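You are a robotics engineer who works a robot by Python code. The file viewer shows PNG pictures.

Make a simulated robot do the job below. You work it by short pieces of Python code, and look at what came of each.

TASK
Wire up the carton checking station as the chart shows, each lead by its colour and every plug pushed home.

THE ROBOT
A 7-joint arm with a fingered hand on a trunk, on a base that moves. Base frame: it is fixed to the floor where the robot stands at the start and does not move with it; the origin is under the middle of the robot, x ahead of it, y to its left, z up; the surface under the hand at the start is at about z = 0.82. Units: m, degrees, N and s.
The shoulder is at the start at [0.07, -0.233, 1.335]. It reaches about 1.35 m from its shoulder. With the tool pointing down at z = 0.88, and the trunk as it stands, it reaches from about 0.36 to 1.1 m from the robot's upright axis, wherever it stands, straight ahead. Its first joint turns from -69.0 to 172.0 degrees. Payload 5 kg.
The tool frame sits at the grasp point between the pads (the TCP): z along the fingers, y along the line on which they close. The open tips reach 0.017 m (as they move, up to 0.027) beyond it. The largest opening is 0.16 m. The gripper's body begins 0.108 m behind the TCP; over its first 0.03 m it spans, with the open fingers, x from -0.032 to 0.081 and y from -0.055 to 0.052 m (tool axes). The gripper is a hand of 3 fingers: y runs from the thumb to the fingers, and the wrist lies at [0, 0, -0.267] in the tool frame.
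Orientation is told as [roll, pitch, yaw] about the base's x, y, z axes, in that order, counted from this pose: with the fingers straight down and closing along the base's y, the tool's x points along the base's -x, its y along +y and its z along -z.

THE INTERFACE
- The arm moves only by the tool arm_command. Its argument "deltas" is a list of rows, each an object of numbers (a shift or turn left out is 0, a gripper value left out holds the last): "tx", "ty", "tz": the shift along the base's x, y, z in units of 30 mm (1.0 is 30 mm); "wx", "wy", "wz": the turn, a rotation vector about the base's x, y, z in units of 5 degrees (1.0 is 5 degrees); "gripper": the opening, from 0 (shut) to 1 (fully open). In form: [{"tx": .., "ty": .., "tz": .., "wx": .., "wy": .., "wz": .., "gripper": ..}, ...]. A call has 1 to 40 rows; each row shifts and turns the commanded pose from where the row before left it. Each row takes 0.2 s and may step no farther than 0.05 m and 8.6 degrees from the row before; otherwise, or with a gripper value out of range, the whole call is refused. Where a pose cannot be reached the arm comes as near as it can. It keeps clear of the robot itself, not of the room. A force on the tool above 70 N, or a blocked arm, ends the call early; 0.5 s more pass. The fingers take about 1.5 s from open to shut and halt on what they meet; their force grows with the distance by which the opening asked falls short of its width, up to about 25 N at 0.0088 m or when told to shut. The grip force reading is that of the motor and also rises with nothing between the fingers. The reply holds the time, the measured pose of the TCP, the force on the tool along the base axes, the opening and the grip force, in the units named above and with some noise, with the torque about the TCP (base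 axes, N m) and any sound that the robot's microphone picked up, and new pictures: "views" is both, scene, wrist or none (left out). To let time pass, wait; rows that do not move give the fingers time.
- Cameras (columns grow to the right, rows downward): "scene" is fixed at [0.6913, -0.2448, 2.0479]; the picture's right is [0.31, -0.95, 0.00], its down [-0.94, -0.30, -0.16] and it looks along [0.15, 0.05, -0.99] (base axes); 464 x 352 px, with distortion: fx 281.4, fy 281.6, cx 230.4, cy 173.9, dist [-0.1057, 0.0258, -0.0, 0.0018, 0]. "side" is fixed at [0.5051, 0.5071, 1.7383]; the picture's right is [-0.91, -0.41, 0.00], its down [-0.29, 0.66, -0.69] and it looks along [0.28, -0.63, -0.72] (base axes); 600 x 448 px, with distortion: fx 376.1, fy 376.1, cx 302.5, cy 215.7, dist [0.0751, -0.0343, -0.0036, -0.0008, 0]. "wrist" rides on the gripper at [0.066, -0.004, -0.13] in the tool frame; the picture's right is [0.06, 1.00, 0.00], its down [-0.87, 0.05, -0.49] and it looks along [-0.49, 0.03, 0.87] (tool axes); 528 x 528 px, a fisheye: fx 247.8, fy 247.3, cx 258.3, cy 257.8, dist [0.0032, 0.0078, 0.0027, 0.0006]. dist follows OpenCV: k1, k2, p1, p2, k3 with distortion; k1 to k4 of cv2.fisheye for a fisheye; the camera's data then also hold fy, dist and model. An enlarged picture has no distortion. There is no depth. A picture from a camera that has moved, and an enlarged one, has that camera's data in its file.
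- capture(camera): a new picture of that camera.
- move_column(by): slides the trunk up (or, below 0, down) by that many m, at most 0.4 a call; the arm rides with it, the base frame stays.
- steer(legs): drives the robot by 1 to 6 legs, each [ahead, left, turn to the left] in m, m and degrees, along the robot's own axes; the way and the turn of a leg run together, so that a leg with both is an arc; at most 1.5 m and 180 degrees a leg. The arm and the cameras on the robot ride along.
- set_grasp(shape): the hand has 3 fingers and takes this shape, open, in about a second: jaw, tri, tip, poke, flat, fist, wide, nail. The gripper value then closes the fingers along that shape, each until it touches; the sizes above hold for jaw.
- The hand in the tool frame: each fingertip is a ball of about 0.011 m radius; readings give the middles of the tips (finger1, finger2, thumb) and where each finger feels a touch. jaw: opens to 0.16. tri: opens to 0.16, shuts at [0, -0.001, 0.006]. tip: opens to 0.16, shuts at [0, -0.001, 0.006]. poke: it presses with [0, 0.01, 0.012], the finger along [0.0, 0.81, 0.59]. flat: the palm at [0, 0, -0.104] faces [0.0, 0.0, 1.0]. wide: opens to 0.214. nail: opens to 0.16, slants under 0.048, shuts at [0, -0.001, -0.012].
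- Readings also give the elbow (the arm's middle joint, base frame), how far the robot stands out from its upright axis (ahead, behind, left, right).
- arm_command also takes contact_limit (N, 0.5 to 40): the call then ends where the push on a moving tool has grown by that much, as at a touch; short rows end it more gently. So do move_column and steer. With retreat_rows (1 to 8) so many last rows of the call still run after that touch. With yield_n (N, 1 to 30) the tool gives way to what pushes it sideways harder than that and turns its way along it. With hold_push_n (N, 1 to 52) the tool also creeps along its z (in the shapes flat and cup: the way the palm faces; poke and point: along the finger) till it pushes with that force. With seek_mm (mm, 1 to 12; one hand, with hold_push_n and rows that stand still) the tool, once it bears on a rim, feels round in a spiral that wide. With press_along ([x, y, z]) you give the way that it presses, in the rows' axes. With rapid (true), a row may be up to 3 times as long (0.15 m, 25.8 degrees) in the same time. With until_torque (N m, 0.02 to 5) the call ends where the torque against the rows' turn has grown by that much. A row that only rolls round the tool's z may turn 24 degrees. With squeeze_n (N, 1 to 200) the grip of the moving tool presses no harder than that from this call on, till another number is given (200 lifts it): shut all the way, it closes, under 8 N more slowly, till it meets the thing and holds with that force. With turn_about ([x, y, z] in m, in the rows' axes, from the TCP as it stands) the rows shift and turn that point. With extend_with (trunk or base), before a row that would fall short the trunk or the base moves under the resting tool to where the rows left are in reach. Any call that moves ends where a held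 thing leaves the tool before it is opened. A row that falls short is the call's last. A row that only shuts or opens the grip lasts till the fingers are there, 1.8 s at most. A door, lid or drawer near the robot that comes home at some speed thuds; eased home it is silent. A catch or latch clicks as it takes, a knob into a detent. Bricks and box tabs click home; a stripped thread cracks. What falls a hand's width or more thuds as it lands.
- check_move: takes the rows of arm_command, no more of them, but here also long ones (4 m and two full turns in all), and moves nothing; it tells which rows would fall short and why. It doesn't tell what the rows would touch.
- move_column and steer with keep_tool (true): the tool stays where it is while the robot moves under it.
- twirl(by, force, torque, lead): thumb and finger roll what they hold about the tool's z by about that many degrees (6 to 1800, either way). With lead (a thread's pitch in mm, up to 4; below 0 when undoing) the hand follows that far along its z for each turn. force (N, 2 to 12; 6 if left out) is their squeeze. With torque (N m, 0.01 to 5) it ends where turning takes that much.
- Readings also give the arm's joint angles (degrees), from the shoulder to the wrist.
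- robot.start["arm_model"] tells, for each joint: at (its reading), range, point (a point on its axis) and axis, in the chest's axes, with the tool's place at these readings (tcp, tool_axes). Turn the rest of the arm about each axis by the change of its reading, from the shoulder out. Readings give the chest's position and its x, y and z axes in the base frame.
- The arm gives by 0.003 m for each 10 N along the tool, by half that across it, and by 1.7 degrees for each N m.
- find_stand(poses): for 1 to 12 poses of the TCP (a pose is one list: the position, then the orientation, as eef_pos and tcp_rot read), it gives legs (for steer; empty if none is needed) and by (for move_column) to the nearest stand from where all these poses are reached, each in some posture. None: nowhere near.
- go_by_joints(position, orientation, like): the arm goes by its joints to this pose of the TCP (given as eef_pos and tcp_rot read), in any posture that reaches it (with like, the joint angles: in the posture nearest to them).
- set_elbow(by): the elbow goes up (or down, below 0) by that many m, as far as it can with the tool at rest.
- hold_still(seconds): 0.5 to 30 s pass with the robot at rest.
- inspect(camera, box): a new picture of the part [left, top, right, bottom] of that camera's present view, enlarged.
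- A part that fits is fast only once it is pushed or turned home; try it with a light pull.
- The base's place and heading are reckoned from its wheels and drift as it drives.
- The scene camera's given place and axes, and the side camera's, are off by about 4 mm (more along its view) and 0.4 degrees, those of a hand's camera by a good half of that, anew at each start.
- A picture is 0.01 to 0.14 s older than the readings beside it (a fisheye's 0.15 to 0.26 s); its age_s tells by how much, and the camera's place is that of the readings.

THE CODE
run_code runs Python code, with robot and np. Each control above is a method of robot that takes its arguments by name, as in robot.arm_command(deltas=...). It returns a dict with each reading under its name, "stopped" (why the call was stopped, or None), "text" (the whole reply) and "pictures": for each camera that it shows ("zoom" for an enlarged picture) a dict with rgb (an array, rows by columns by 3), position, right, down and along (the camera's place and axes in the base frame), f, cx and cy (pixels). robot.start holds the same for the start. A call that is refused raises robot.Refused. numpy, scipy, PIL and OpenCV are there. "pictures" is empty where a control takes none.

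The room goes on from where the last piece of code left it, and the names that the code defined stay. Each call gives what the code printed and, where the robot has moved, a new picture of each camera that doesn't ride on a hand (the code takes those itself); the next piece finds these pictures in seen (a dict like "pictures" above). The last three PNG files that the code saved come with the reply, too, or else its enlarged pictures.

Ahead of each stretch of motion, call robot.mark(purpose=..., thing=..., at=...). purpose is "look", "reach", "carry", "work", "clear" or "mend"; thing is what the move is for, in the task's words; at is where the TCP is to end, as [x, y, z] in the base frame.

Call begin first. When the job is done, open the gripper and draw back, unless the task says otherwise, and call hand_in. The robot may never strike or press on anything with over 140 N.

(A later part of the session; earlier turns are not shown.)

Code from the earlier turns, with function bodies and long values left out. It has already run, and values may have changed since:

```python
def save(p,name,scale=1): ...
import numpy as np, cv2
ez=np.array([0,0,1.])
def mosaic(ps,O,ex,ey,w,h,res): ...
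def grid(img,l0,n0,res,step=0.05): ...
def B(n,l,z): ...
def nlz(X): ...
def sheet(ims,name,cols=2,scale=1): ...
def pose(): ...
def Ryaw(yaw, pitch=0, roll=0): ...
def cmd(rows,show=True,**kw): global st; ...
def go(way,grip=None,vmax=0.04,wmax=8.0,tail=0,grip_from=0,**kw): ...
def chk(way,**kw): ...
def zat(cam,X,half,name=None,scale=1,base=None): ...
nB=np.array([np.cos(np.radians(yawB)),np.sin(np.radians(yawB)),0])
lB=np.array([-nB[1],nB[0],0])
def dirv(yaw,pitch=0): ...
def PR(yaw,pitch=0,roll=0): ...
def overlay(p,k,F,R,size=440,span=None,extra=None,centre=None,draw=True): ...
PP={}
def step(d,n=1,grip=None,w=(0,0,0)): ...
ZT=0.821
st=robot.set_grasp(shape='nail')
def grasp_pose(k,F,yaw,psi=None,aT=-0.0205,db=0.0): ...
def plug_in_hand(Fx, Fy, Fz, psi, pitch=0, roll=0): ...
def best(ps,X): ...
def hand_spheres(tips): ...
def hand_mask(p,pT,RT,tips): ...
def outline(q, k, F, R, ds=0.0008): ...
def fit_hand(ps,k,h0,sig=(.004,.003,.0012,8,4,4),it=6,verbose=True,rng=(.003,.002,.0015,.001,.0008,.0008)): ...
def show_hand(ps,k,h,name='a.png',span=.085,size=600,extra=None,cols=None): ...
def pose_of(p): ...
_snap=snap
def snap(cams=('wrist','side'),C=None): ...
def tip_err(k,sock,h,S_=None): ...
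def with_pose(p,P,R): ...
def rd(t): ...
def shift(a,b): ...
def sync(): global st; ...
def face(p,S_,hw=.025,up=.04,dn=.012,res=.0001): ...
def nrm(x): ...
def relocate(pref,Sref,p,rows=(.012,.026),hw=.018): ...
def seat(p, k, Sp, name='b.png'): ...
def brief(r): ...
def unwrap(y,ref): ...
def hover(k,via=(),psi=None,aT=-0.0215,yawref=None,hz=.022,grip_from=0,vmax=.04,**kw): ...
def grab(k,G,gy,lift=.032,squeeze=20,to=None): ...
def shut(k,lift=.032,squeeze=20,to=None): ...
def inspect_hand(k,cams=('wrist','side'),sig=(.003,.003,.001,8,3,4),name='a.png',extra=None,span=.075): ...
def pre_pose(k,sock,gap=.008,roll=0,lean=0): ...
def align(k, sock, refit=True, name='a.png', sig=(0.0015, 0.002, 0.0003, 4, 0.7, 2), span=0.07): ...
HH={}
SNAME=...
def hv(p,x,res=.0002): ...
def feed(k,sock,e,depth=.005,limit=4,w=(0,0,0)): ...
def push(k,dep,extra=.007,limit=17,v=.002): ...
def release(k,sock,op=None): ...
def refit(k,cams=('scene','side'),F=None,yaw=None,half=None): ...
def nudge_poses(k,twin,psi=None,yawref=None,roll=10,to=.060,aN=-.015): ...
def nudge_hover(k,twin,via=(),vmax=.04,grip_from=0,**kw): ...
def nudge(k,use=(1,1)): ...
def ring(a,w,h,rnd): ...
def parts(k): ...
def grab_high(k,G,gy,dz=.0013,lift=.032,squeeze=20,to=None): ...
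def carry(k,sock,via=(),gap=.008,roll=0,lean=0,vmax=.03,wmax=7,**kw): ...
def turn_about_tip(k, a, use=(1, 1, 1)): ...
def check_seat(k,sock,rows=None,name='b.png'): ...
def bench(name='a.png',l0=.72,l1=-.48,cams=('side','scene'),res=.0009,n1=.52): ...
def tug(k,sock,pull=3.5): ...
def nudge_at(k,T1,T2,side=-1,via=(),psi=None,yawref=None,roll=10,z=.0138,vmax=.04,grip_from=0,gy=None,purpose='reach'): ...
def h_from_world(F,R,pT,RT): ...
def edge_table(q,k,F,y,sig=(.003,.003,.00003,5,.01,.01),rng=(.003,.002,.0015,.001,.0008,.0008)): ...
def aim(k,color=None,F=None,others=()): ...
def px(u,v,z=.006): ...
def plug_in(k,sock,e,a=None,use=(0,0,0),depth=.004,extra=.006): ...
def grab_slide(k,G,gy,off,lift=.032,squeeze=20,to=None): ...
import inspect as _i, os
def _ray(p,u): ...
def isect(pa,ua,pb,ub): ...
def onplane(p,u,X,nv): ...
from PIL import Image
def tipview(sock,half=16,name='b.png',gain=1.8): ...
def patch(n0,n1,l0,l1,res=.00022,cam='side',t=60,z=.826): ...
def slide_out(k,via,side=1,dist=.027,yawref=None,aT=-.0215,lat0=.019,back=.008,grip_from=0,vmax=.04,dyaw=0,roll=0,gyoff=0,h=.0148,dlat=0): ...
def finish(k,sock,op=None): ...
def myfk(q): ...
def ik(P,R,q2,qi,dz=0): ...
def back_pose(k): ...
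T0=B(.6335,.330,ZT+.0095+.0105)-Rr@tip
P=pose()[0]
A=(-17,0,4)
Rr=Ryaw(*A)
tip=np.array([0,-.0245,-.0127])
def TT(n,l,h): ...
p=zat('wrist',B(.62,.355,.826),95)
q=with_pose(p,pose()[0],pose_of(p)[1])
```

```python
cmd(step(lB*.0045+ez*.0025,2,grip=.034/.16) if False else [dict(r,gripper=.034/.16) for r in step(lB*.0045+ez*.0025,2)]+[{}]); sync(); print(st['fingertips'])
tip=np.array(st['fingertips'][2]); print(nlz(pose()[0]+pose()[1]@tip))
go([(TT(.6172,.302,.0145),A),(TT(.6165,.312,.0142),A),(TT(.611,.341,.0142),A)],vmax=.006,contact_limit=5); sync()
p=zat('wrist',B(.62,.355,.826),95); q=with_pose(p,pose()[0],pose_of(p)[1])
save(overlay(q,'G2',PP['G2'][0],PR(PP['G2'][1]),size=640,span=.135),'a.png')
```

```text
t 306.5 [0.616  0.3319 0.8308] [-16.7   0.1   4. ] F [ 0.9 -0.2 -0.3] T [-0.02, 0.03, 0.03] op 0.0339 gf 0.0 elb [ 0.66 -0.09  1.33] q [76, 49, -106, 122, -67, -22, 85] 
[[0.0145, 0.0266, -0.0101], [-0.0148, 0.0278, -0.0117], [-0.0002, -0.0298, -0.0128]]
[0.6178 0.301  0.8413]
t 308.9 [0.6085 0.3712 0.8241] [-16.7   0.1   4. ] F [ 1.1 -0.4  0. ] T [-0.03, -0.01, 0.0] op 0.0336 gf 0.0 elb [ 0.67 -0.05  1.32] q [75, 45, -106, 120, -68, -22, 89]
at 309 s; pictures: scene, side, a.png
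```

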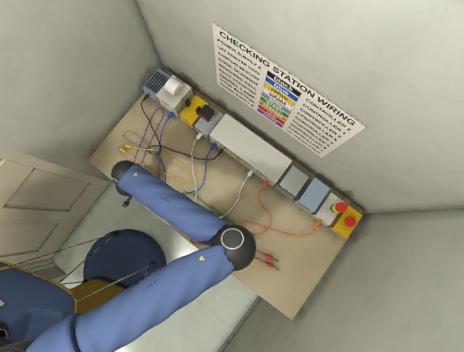

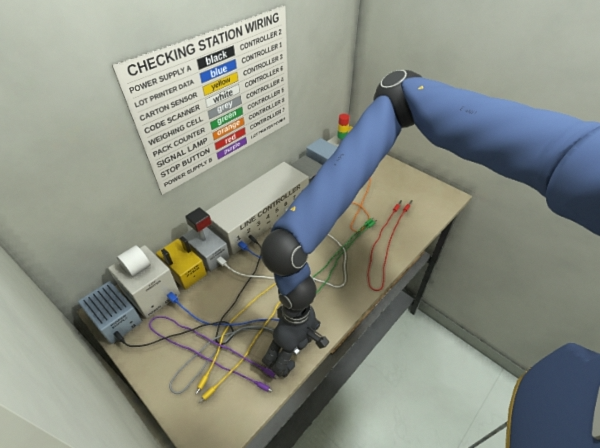

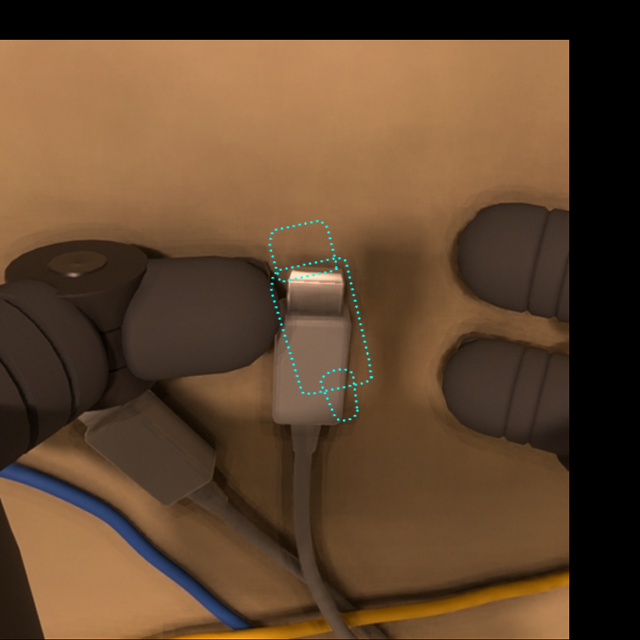

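```python
PP['G2']=(B(.614,.356,ZT+.00475),-198.); PP['G1']=(B(.643,.314,ZT+.00475),-148.)
q['pT'],q['RT'],q['tips']=pose()[0],pose_of(p)[1],st['fingertips']
for k in ('G2','G1'):
    f_,y_=edge_table(q,k,*PP[k]); PP[k]=(f_,y_); print(k,nlz(f_),y_)
p=zat('wrist',B(.63,.36,.826),150); q2=with_pose(p,pose()[0],pose_of(p)[1])
img=mosaic([q2],.47*lB+.70*nB+.8305*ez,-lB,-nB,1000,650,.0002); img=grid(img,.47,.70,.0002)
sheet([np.array(img),overlay(q,'G2',PP['G2'][0],PR(PP['G2'][1]),size=400,span=.1),overlay(q,'G1',PP['G1'][0],PR(PP['G1'][1]),size=400,span=.1)],'a.png',cols=2)
```

```text
G2 [0.6132 0.3597 0.8257] 161.25335207904493
G1 [0.6421 0.3154 0.8257] -159.38161612351666
at 309 s; pictures: a.png
```

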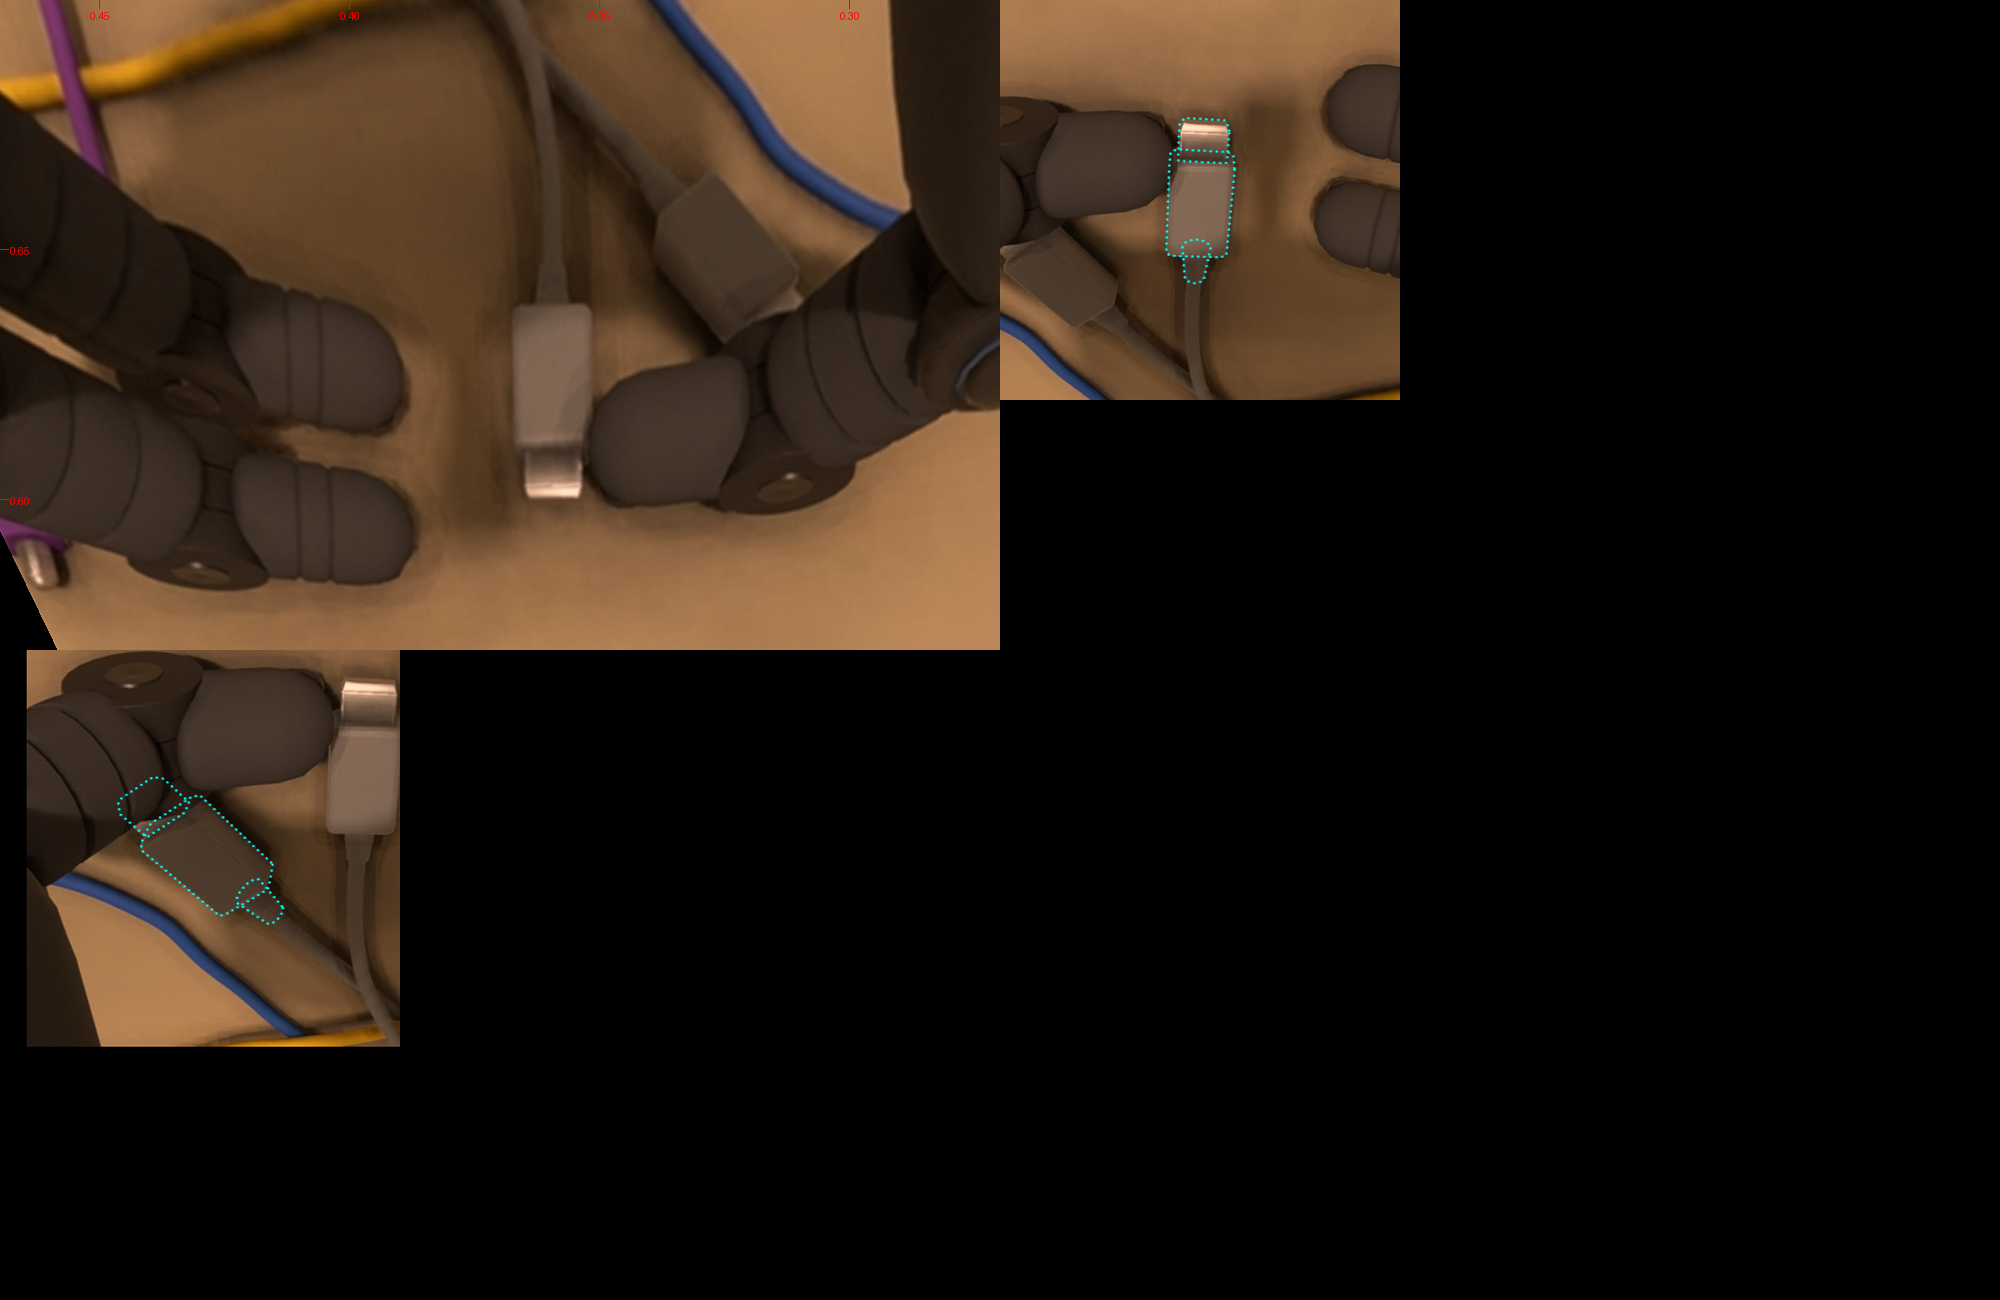

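```python
sync(); P=pose()[0]; A=(-19,0,4)
go([(P+lB*.0095+nB*.001,A)],grip=.024,vmax=.004,contact_limit=5); sync(); P=pose()[0]
PP['G2']=(B(.6135,.374,ZT+.00475),153.); G,gy=back_pose('G2'); print(nlz(G),gy)
robot.mark(purpose='reach',thing='grey lead plug',at=G.tolist())
go([(P+ez*.012-lB*.004,(-22,0,2)),(G+ez*.017,(gy,0,0))],vmax=.008,wmax=5,tail=2)
def aim_b(k):
    aim(k,color=False); return back_pose(k)
G,gy=aim_b('G2'); print(nlz(G),gy,nlz(pose()[0]))
```

```text
t 310.3 [0.6106 0.3805 0.8227] [-19.2   0.    4.1] F [-0.4  0.5 -0.5] T [-0.01, 0.03, 0.0] op 0.0222 gf 0.0 elb [ 0.67 -0.05  1.31] q [75, 44, -105, 120, -68, -23, 91] 
[0.6375 0.3694 0.8215] -37.0
t 312.2 [0.6376 0.37   0.8388] [-36.9   0.1   0.2] F [ 0.1 -0.1  0.1] T [0.04, 0.02, -0.04] op 0.0223 gf 0.1 elb [ 0.69 -0.03  1.34] q [79, 42, -108, 118, -71, -19, 110] 
plug [0.6117 0.3741 0.8257] 153.3 moved [1.8 0.1] hand err a,b,z [-1.9  2.3 17.4] yaw err 159.7
[0.6357 0.3697 0.8215] -36.67697034969581 [0.6377 0.3697 0.8389]
at 312 s; pictures: scene, side, a.png
```

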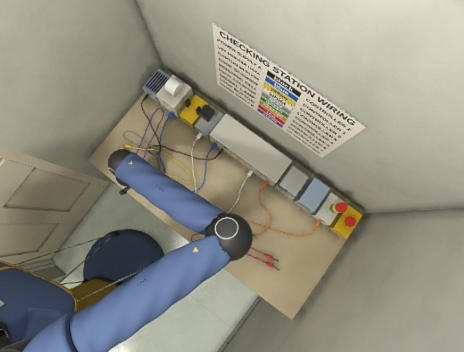

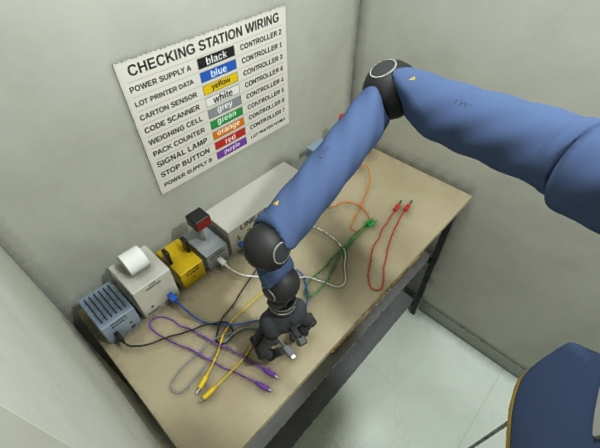

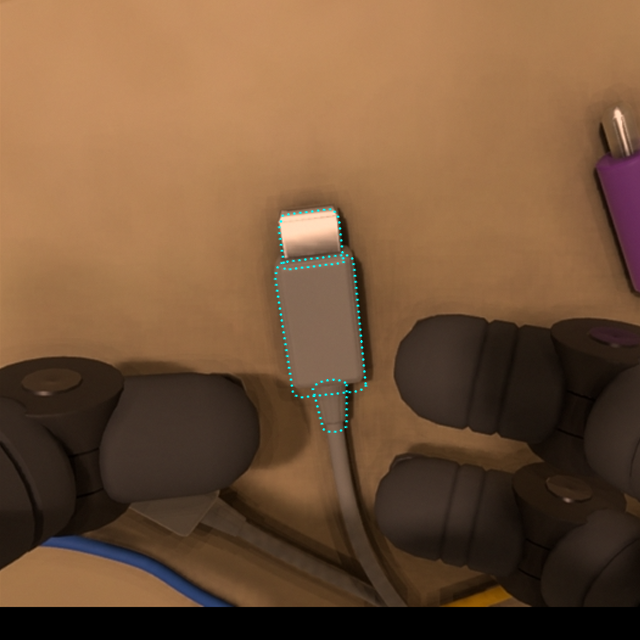

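```python
G=G-nB*.0008
go([(G+ez*.008,(gy,0,0)),(G-ez*.0012,(gy,0,0))],vmax=.006,contact_limit=4); sync()
if not st['stopped'] or pose()[0][2]<.8215:
    cmd([{}]*2,hold_push_n=3); shut('G2',.036,20,'4')
    print(HH['G2'])
    HH['G2']=np.array([.0235,-.0026,-.0083,172.5,1,0])
    inspect_hand('G2',cams=('wrist','side'),sig=(.003,.003,.002,8,1,2.))
```

```text
t 313.7 [0.6343 0.3693 0.8214] [-36.7  -0.2  -0.2] F [-0.3  0.8  0.9] T [0.01, 0.03, 0.01] op 0.0223 gf 0.0 elb [ 0.69 -0.02  1.33] q [78, 42, -108, 116, -70, -20, 110] 
t 314.6 [0.6345 0.37   0.8187] [-36.9  -0.2  -0.2] F [ 0.2  0.  -0.1] T [0.0, -0.04, 0.01] op 0.0223 gf 0.1 elb [ 0.69 -0.02  1.33] q [78, 41, -108, 116, -70, -20, 110] 
t 316.3 [0.6344 0.3698 0.8183] [-36.7  -0.1  -0.2] F [0.6 0.9 2.7] T [0.01, 0.04, 0.02] op 0.0067 gf 5.5 elb [ 0.69 -0.02  1.33] q [78, 41, -108, 116, -70, -20, 110]  touch: [[0.0148, 0.0112, -0.0069], [-0.0121, 0.0033, -0.0057], [0.001, -0.0091, -0.0121]]
t 317.1 [0.633  0.3686 0.8367] [-36.7  -0.1  -0.2] F [ 0.5  0.2 -0.3] T [-0.02, 0.03, -0.03] op 0.0058 gf 3.7 elb [ 0.69 -0.02  1.34] q [79, 42, -108, 118, -72, -20, 111]  touch: [[0.0141, 0.0077, -0.0105], [-0.0085, 0.0009, -0.0078], [0.0014, -0.0087, -0.0116]]
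t 318.0 [0.6337 0.3723 0.8532] [-37.   -0.4  -0.2] F [ 0.7 -0.1  0.3] T [-0.02, 0.0, 0.02] op 0.0047 gf 13.7 elb [ 0.69 -0.03  1.35] q [80, 42, -107, 119, -73, -18, 112]  touch: [[0.0144, 0.0077, -0.0107], [-0.0089, 0.0026, -0.0078], [0.0012, -0.0078, -0.0123]]
[[0.0146, 0.0156, -0.0099], [-0.0149, 0.0077, -0.0107], [0.0005, -0.017, -0.0124]]
[  0.0219  -0.0027  -0.003  167.977    1.5      0.    ]
hand fit F [ 26.9  -1.3 -10.2] psi,pitch,roll [180.2   0.8   0.9] tip [ 36.9  -1.3 -10.3] +- [0.2 0.1 0.6] [0.4 0.9 1.6]
at 318 s; pictures: scene, side, a.png
```

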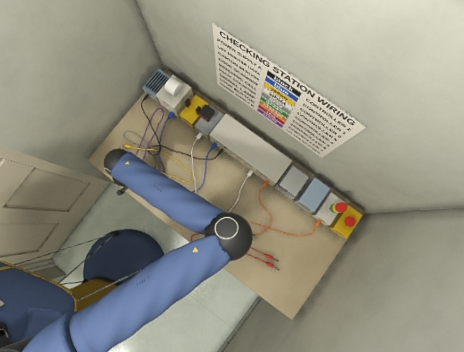

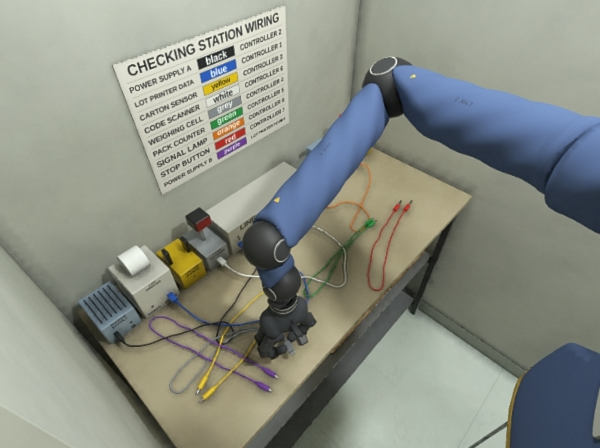

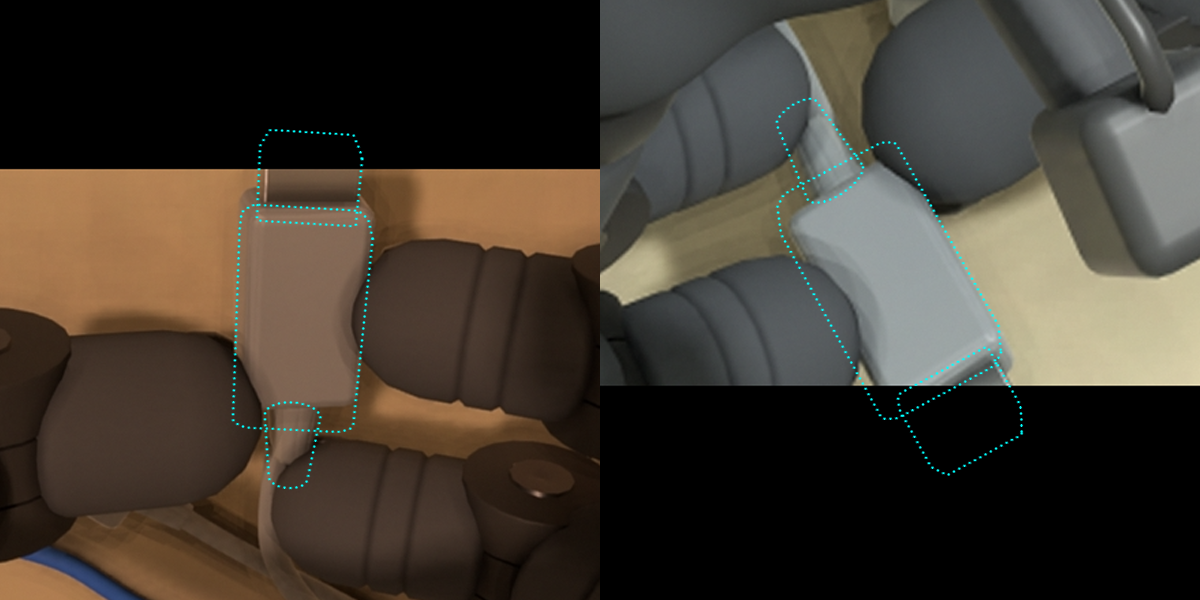

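```python
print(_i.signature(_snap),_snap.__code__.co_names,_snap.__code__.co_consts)
def inspect_b(k,cams=('wrist','side'),sig=(.003,.003,.002,8,2,2.),name='a.png'):
    sync(); P,R=pose(); Fh,Rh=plug_in_hand(*HH[k]); X=P+R@(Fh-Rh[:,0]*.011); ps=[]
    for cam in cams:
        p=zat(cam,X,{'wrist':80,'side':22,'scene':18}[cam])
        if cam=='wrist': Rp=pose_of(p)[1]; p=with_pose(p,P,Rp); p['RT']=Rp
        else: p['RT']=R
        p['pT']=P; p['tips']=st['fingertips']; ps.append(p)
    HH[k]=fit_hand(ps,k,HH[k],sig=sig); show_hand(ps,k,HH[k],name=name,span=.075); return ps
HH['G2']=np.array([.030,-.0013,-.009,180,1,0])
ps=inspect_b('G2'); print(HH['G2'])
```

```text
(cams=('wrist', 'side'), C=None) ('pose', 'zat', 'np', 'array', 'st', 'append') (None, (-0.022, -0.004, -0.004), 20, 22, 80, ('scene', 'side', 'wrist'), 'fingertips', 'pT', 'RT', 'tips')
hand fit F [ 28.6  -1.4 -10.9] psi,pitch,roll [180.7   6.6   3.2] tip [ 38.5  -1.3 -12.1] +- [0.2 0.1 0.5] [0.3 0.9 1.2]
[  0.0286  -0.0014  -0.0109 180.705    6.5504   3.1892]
at 318 s; pictures: a.png
```

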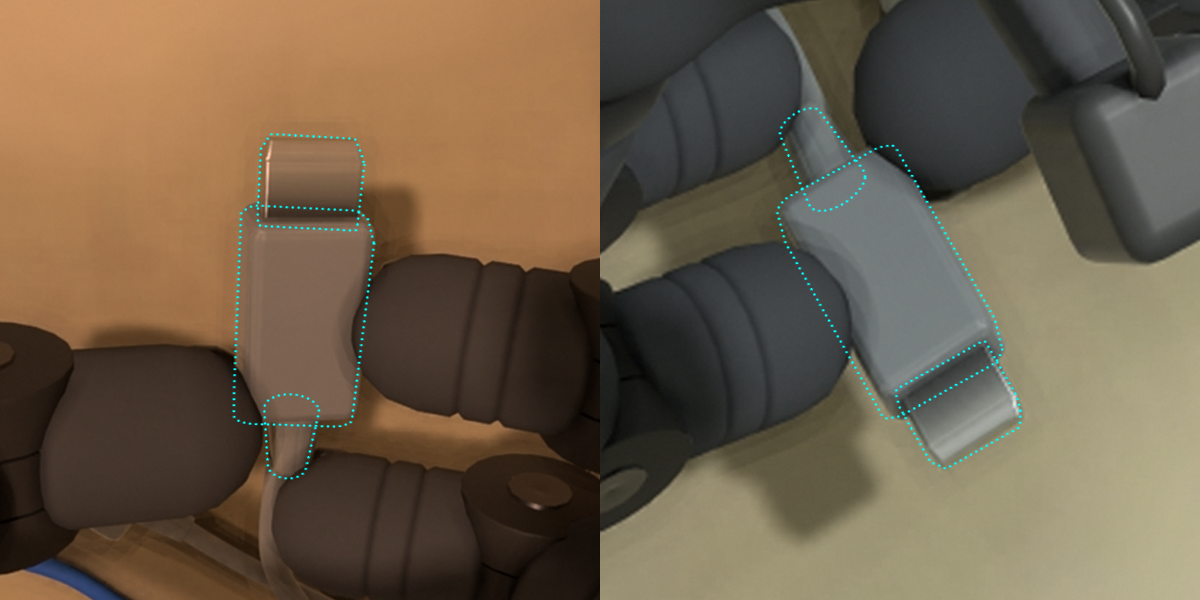

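```python
P,R=pose(); X=P+R@np.array([.024,-.0014,-.010])
def big(p,s=900,lo=20,g=1.7): 
    h,w=p['rgb'].shape[:2]; return np.clip((np.array(Image.fromarray(p['rgb']).resize((s,int(s*h/w)),Image.BICUBIC)).astype(float)-lo)*g,0,255).astype(np.uint8)
pw=zat('wrist',X,30); psd=zat('side',X,9)
sheet([big(pw),big(psd,1200,30,1.4)[:,150:1050]],'a.png')
```

```text
at 318 s; pictures: a.png
```

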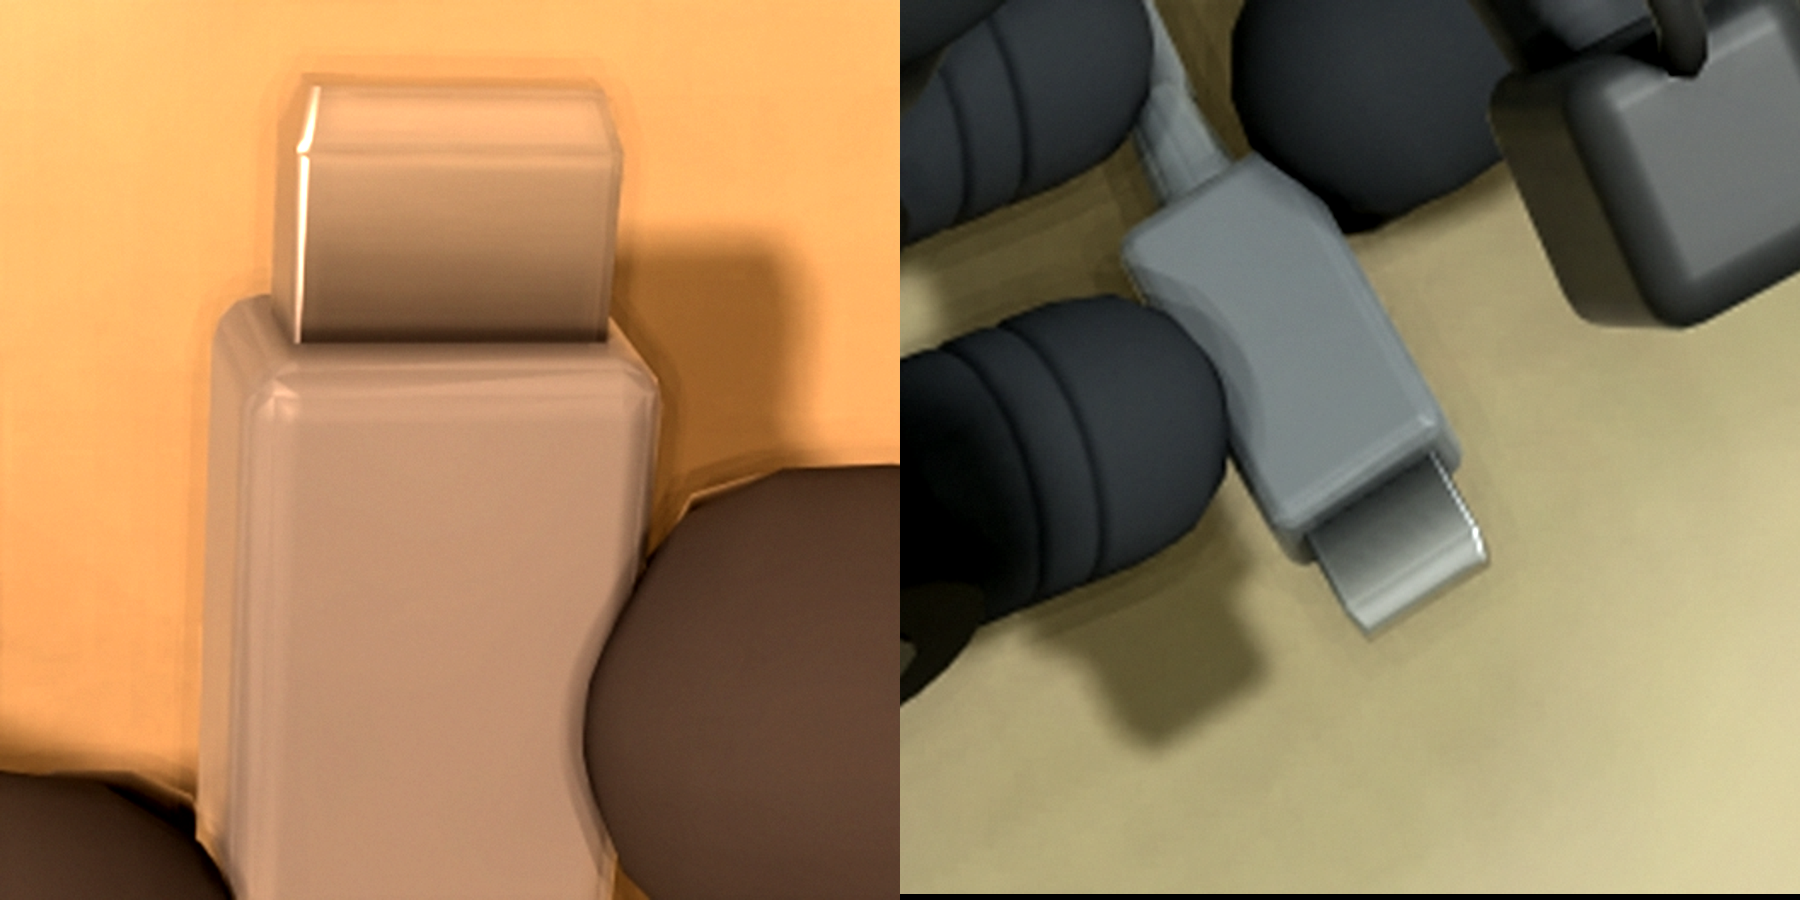

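```python
sync(); P=pose()[0]
Pd=B(.815,.139,.8215)
way=[(P+ez*.04+nB*.004-lB*.008,(-28,0,0)),(B(.665,.30,.925),(10,0,0)),(B(.73,.215,.925),(52,0,0))]
way2=[(B(.80,.15,.885),(85,0,0)),(Pd+ez*.02,(92,0,0))]
chk(way+way2)
robot.mark(purpose='carry',thing='grey plug to '+SNAME['4'],at=Pd.tolist())
go(way,vmax=.03,wmax=7)
F=np.linalg.norm(st['wrist_force'])
if not st['stopped'] and F<3: go(way2,vmax=.025,wmax=7,tail=1)
bench('a.png',l0=.68,l1=-.05,cams=('side',),res=.0006)
```

```text
18 rows; every row is in reach
t 321.3 [0.7295 0.2125 0.9268] [52.1  0.   0.1] F [-0.7  0.6 -0.2] T [-0.01, -0.04, -0.03] op 0.0038 gf 14.5 elb [ 0.62 -0.17  1.44] q [94, 58, -115, 117, -70, -8, 4]  touch: [[0.0149, 0.0077, -0.0109], [-0.0091, 0.0022, -0.0077], [0.0017, -0.008, -0.0118]]
t 323.4 [0.8152 0.1379 0.8397] [92.3 -0.3 -0.3] F [0.  0.5 0. ] T [0.03, 0.0, 0.0] op 0.0033 gf 13.9 elb [ 0.62 -0.17  1.42] q [90, 59, -120, 101, -60, -6, -52]  touch: [[0.0146, 0.0074, -0.0099], [-0.0091, 0.002, -0.0083], [0.0009, -0.0082, -0.0105]]
at 323 s; pictures: scene, side, a.png
```

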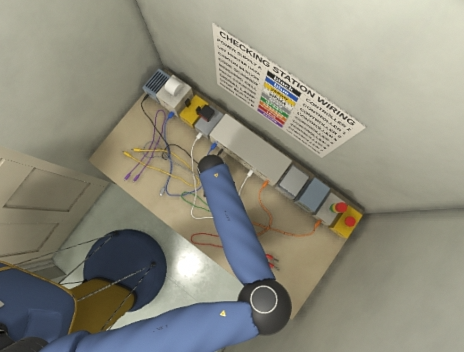

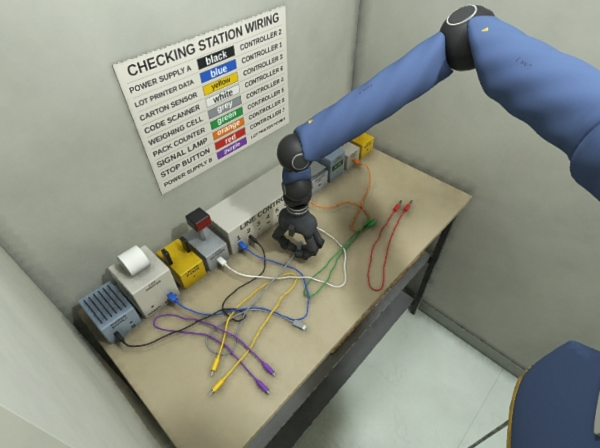

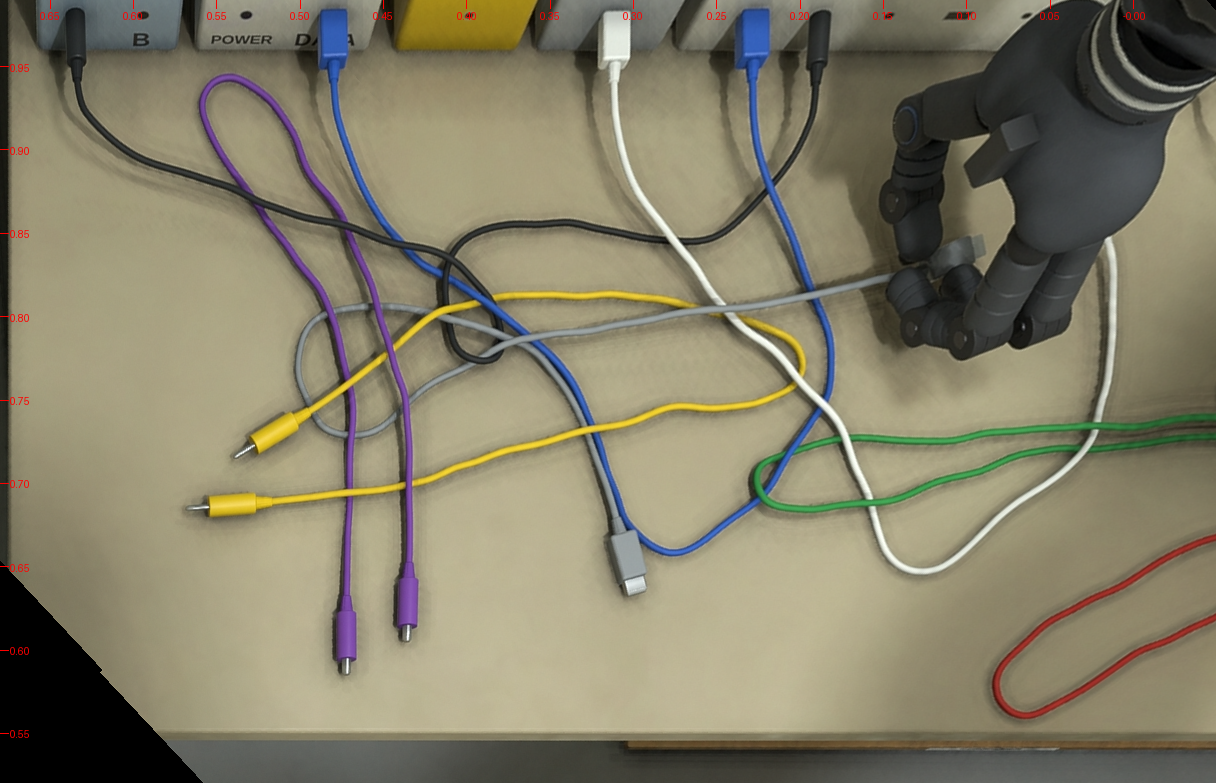

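```python
sync(); P=pose()[0]; A=(92,0,0)
go([(np.array([P[0],P[1],.827]),A),(np.array([P[0],P[1],.8205]),A)],vmax=.006,contact_limit=2.5); sync()
robot.mark(purpose='clear',thing='grey lead plug',at=(pose()[0]+ez*.03).tolist())
cmd([dict(gripper=.024/.16)]); cmd(step(ez*.026,2)+[{}]); sync()
PP['G2']=(B(.825,.111,ZT+.00475),-89.)
p=zat('wrist',PP['G2'][0]-dirv(-89)*.01,95); q=with_pose(p,pose()[0],pose_of(p)[1]); q['pT'],q['RT'],q['tips']=pose()[0],pose_of(p)[1],st['fingertips']
f_,y_=edge_table(q,'G2',*PP['G2']); print(nlz(f_),y_); PP['G2']=(f_,y_)
p2=zat('side',f_,20)
sheet([overlay(q,'G2',f_,PR(y_),size=600,span=.1),overlay(p2,'G2',f_,PR(y_),size=600,span=.1)],'a.png')
```

```text
t 324.7 [0.8167 0.1389 0.8205] [92.2  0.3  0.1] F [-0.1  1.7  0.7] T [0.02, -0.01, 0.02] op 0.0033 gf 13.2 elb [ 0.62 -0.16  1.41] q [90, 58, -122, 100, -58, -6, -51]  touch: [[0.0157, 0.0085, -0.0098], [-0.0086, 0.0024, -0.0085], [0.0016, -0.008, -0.0113]]
t 325.8 [0.8167 0.1386 0.8204] [92.2  0.3  0.1] F [-0.1  0.5  0.4] T [0.04, -0.02, 0.02] op 0.0232 gf 0.1 elb [ 0.62 -0.16  1.41] q [90, 58, -122, 100, -58, -6, -51] 
t 326.8 [0.8165 0.1401 0.8464] [92.2  0.3  0. ] F [-0.4  1.   0.4] T [-0.03, 0.02, 0.0] op 0.0246 gf 0.2 elb [ 0.62 -0.17  1.42] q [92, 59, -121, 102, -61, -6, -51] 
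[0.8262 0.1106 0.8257] -95.03593901599814
at 327 s; pictures: scene, side, a.png
```

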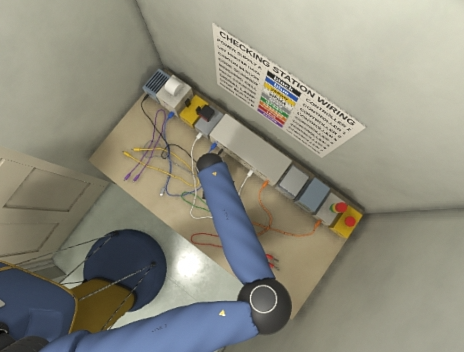

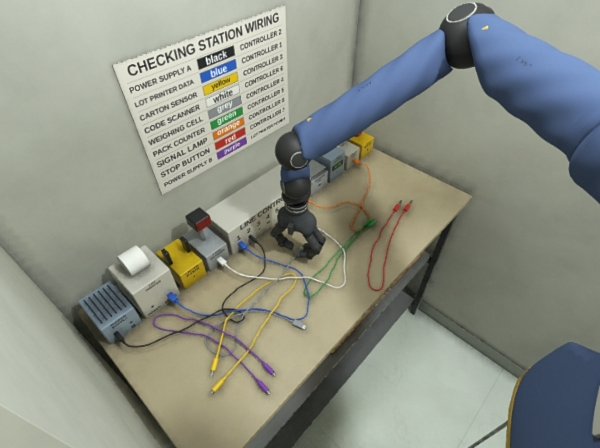

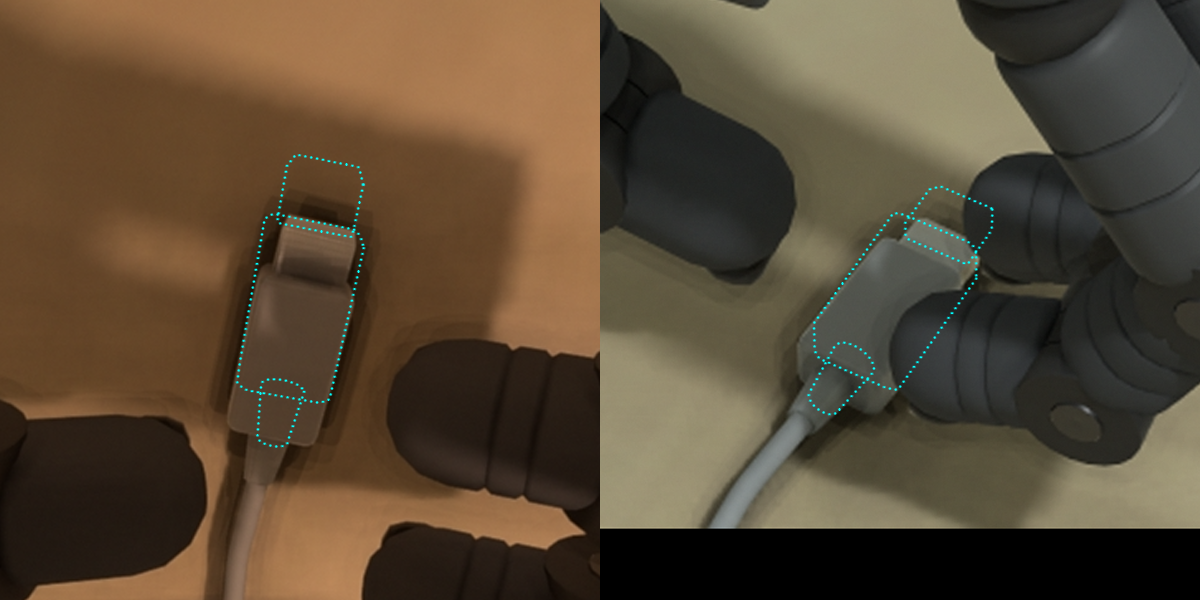

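```python
PP['G2']=(B(.8243,.1185,ZT+.00475),-95.); G,gy=grasp_pose('G2',*PP['G2'],None,-.0215); gy=unwrap(gy,-80); print(nlz(G),gy)
robot.mark(purpose='reach',thing='grey lead plug',at=G.tolist())
P=pose()[0]
go([((P+G)/2*np.array([1,1,0])+ez*.856,(5,0,0)),(G+ez*.022,(gy,0,0))],wmax=8.3,tail=2)
G,gy=aim('G2',color=False)
p2=zat('side',PP['G2'][0],20); sheet([np.array(Image.open('a.png')),overlay(p2,'G2',PP['G2'][0],PR(PP['G2'][1]),size=640,span=.1)],'a.png')
```

```text
[0.8171 0.1418 0.8215] -85.0
t 331.9 [0.8159 0.1417 0.845 ] [-85.    0.   -0.3] F [0.1 0.  0.1] T [0.05, -0.01, 0.01] op 0.024 gf 0.0 elb [ 0.6  -0.19  1.37] q [78, 61, -103, 100, -69, -10, 123] 
plug [0.8234 0.1165 0.8257] -98.0 moved [ 1.7 -1.4] hand err a,b,z [-1.3 -1.3 23.2] yaw err 2.9
at 332 s; pictures: scene, side, a.png
```

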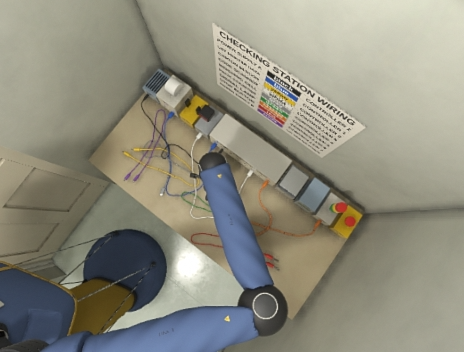

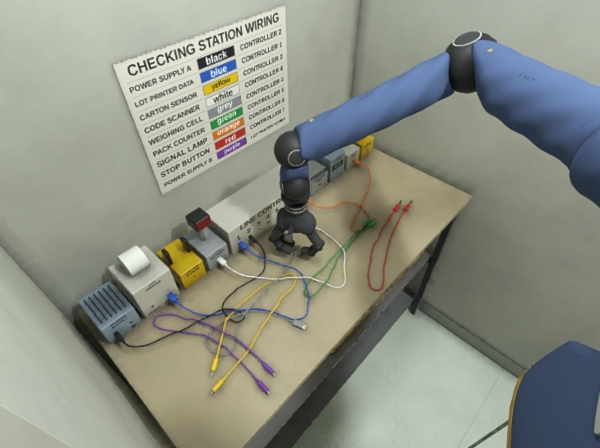

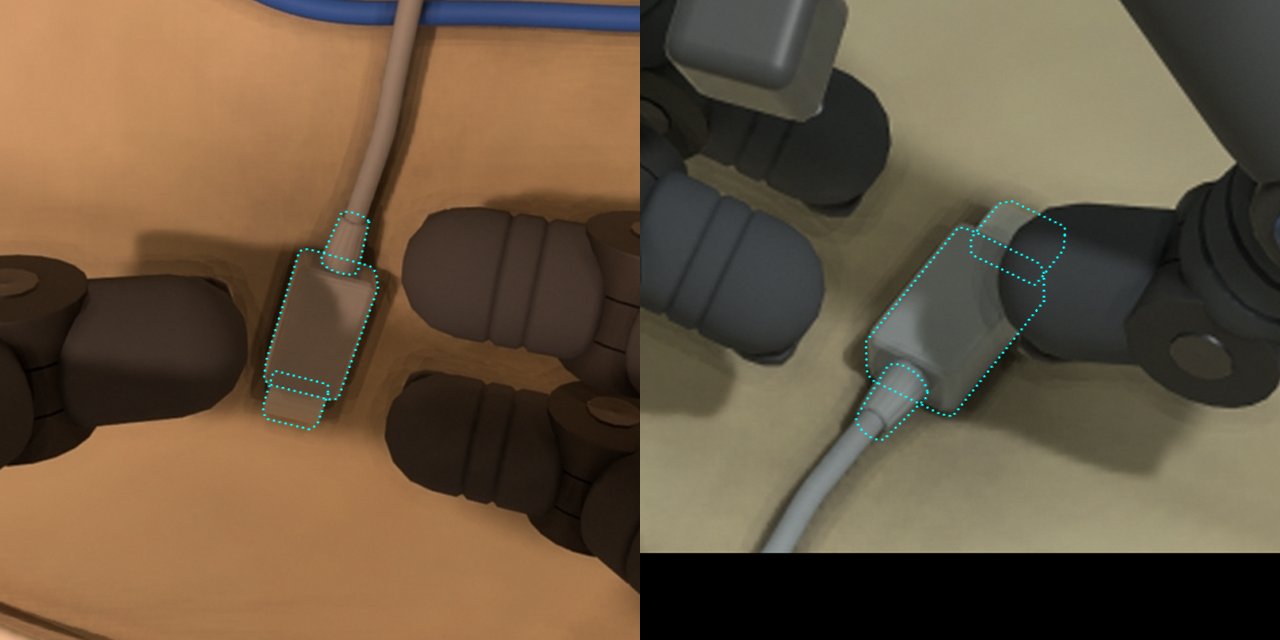

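```python
def grab_low(k,G,gy,to,lift=.032,fwd=0):
    G=G+dirv(PP[k][1])*fwd
    go([(G+ez*.010,(gy,0,0)),(G-ez*.0012,(gy,0,0))],vmax=.006,contact_limit=4); sync()
    if st['stopped'] and pose()[0][2]>.8218: print('touched early'); return False
    cmd([{}]*2,hold_push_n=3); shut(k,lift,20,to); return True
if grab_low('G2',G,gy,'4',fwd=.001):
    HH['G2']=np.array([-.023,-.0026,-.0083,7.5,1,-.5])
    inspect_hand('G2',cams=('wrist','side'),sig=(.003,.003,.002,8,.4,1.5))
```

```text
t 333.5 [0.8173 0.1385 0.8192] [-87.7  -0.1   0.1] F [-0.2  0.8  0.2] T [0.02, -0.03, 0.0] op 0.024 gf 0.1 elb [ 0.6  -0.18  1.36] q [78, 60, -105, 99, -66, -10, 125] 
t 334.1 [0.8172 0.1378 0.8191] [-87.7  -0.1   0.1] F [0.3 0.2 0.3] T [0.04, 0.04, 0.02] op 0.0241 gf 0.1 elb [ 0.6  -0.19  1.36] q [78, 60, -105, 99, -66, -10, 125]  touch: [-, -, [-0.0004, -0.0242, -0.0007]]
t 335.1 [0.8171 0.1382 0.8192] [-87.7  -0.1   0.2] F [0. 0. 3.] T [0.06, -0.04, -0.02] op 0.0115 gf 5.5 elb [ 0.6  -0.18  1.36] q [78, 60, -104, 99, -66, -10, 125]  touch: [[0.0152, 0.0127, -0.0024], [-0.0144, 0.0122, -0.0053], [-0.0005, -0.0113, -0.0085]]
t 336.1 [0.8156 0.1394 0.8328] [-87.7  -0.1   0.1] F [-0.8 -0.3 -0.3] T [0.0, -0.01, 0.0] op 0.0091 gf 5.3 elb [ 0.6  -0.19  1.37] q [78, 61, -104, 100, -67, -10, 126]  touch: [[0.0153, 0.0048, -0.0083], [-0.0139, 0.0059, -0.0122], [-0.0023, -0.0076, -0.0138]]
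t 337.2 [0.8171 0.1388 0.8486] [-87.7  -0.1   0.1] F [-0.4  1.   0.2] T [0.04, 0.04, -0.04] op 0.0079 gf 19.8 elb [ 0.6  -0.19  1.38] q [79, 62, -103, 101, -69, -10, 126]  touch: [[0.0151, 0.0044, -0.0088], [-0.0134, 0.0075, -0.0107], [-0.0033, -0.0084, -0.0099]]
[[0.0147, 0.0113, -0.0127], [-0.0151, 0.0136, -0.0118], [-0.0005, -0.0174, -0.0135]]
hand fit F [-22.4  -2.8  -6.3] psi,pitch,roll [ 7.3  0.6 -1. ] tip [-32.4  -4.1  -6.4] +- [0.4 0.1 0.5] [0.3 0.4 1.2]
at 338 s; pictures: scene, side, a.png
```

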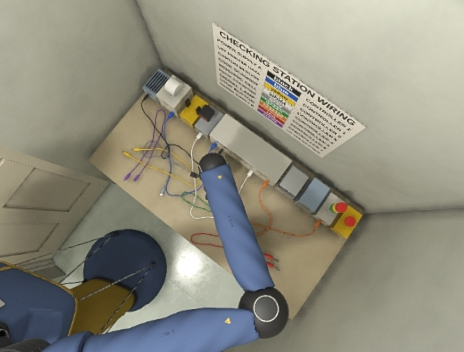

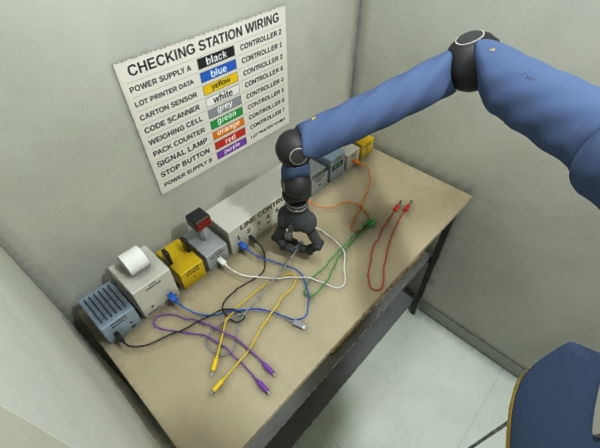

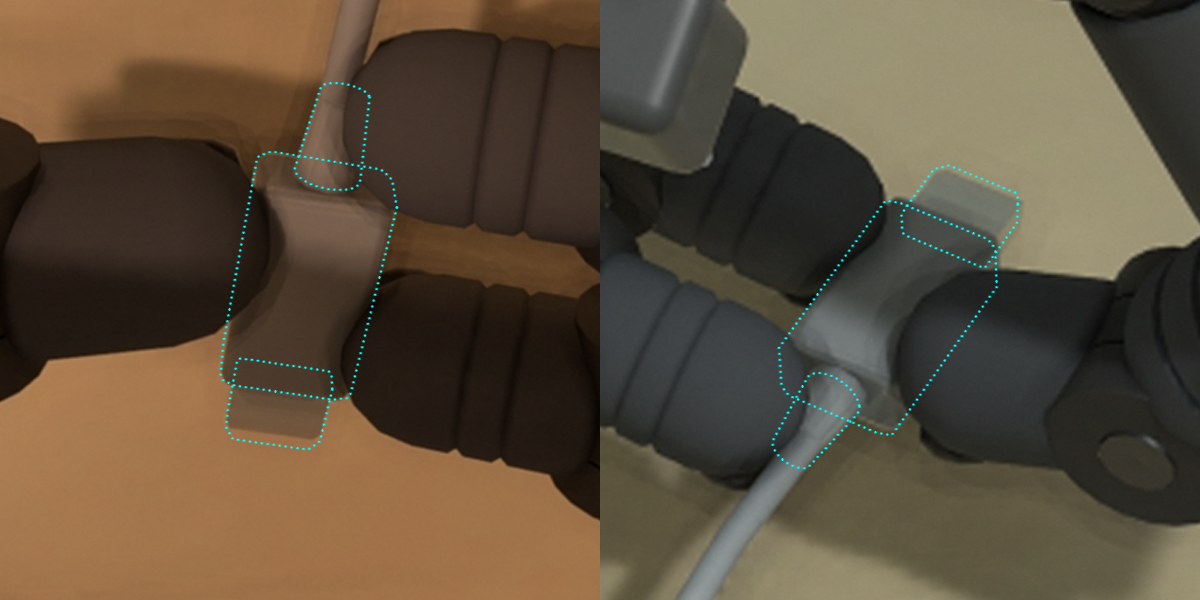

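```python
HH['G2']=np.array([-.0212,-.0028,-.0081,7.3,1,-.7])
e,a=carry('G2','4',via=[(B(.845,.125,.856),(-45,0,0))],gap=.007); print(e,a)
tipview('4',half=22,gain=1.6)
```

```text
to [0.9224 0.1216 0.8448] [-11.9   0.9   0.8]
t 345.3 [0.9236 0.1242 0.8461] [-11.9   1.    0.9] F [ 0.2  0.7 -0.4] T [-0.01, -0.01, -0.03] op 0.0078 gf 20.1 elb [ 0.64 -0.14  1.39] q [84, 55, -110, 84, -65, 0, 41]  touch: [[0.015, 0.0057, -0.0095], [-0.014, 0.0077, -0.0116], [-0.0029, -0.0077, -0.0105]]
hand fit F [-21.7  -2.8  -8.1] psi,pitch,roll [ 7.2  1.2 -0.9] tip [-31.6  -4.1  -8.3] +- [0.2 0.1 0.3] [0.3 0.7 1.5]
socket seen off by [-0.   0.4  0.2] size [13.2  5.5]
tip-socket n,l,z [-5.3  1.6  0.8] yaw,pitch,roll 0.0 0.1 0.0
[-0.0053  0.0016  0.0008] [0.0293 0.087  0.0175]
n [-4.17 19.79] l [25.32  3.42] z [-0.64 16.72]
at 345 s; pictures: scene, side, a.png, b.png
```

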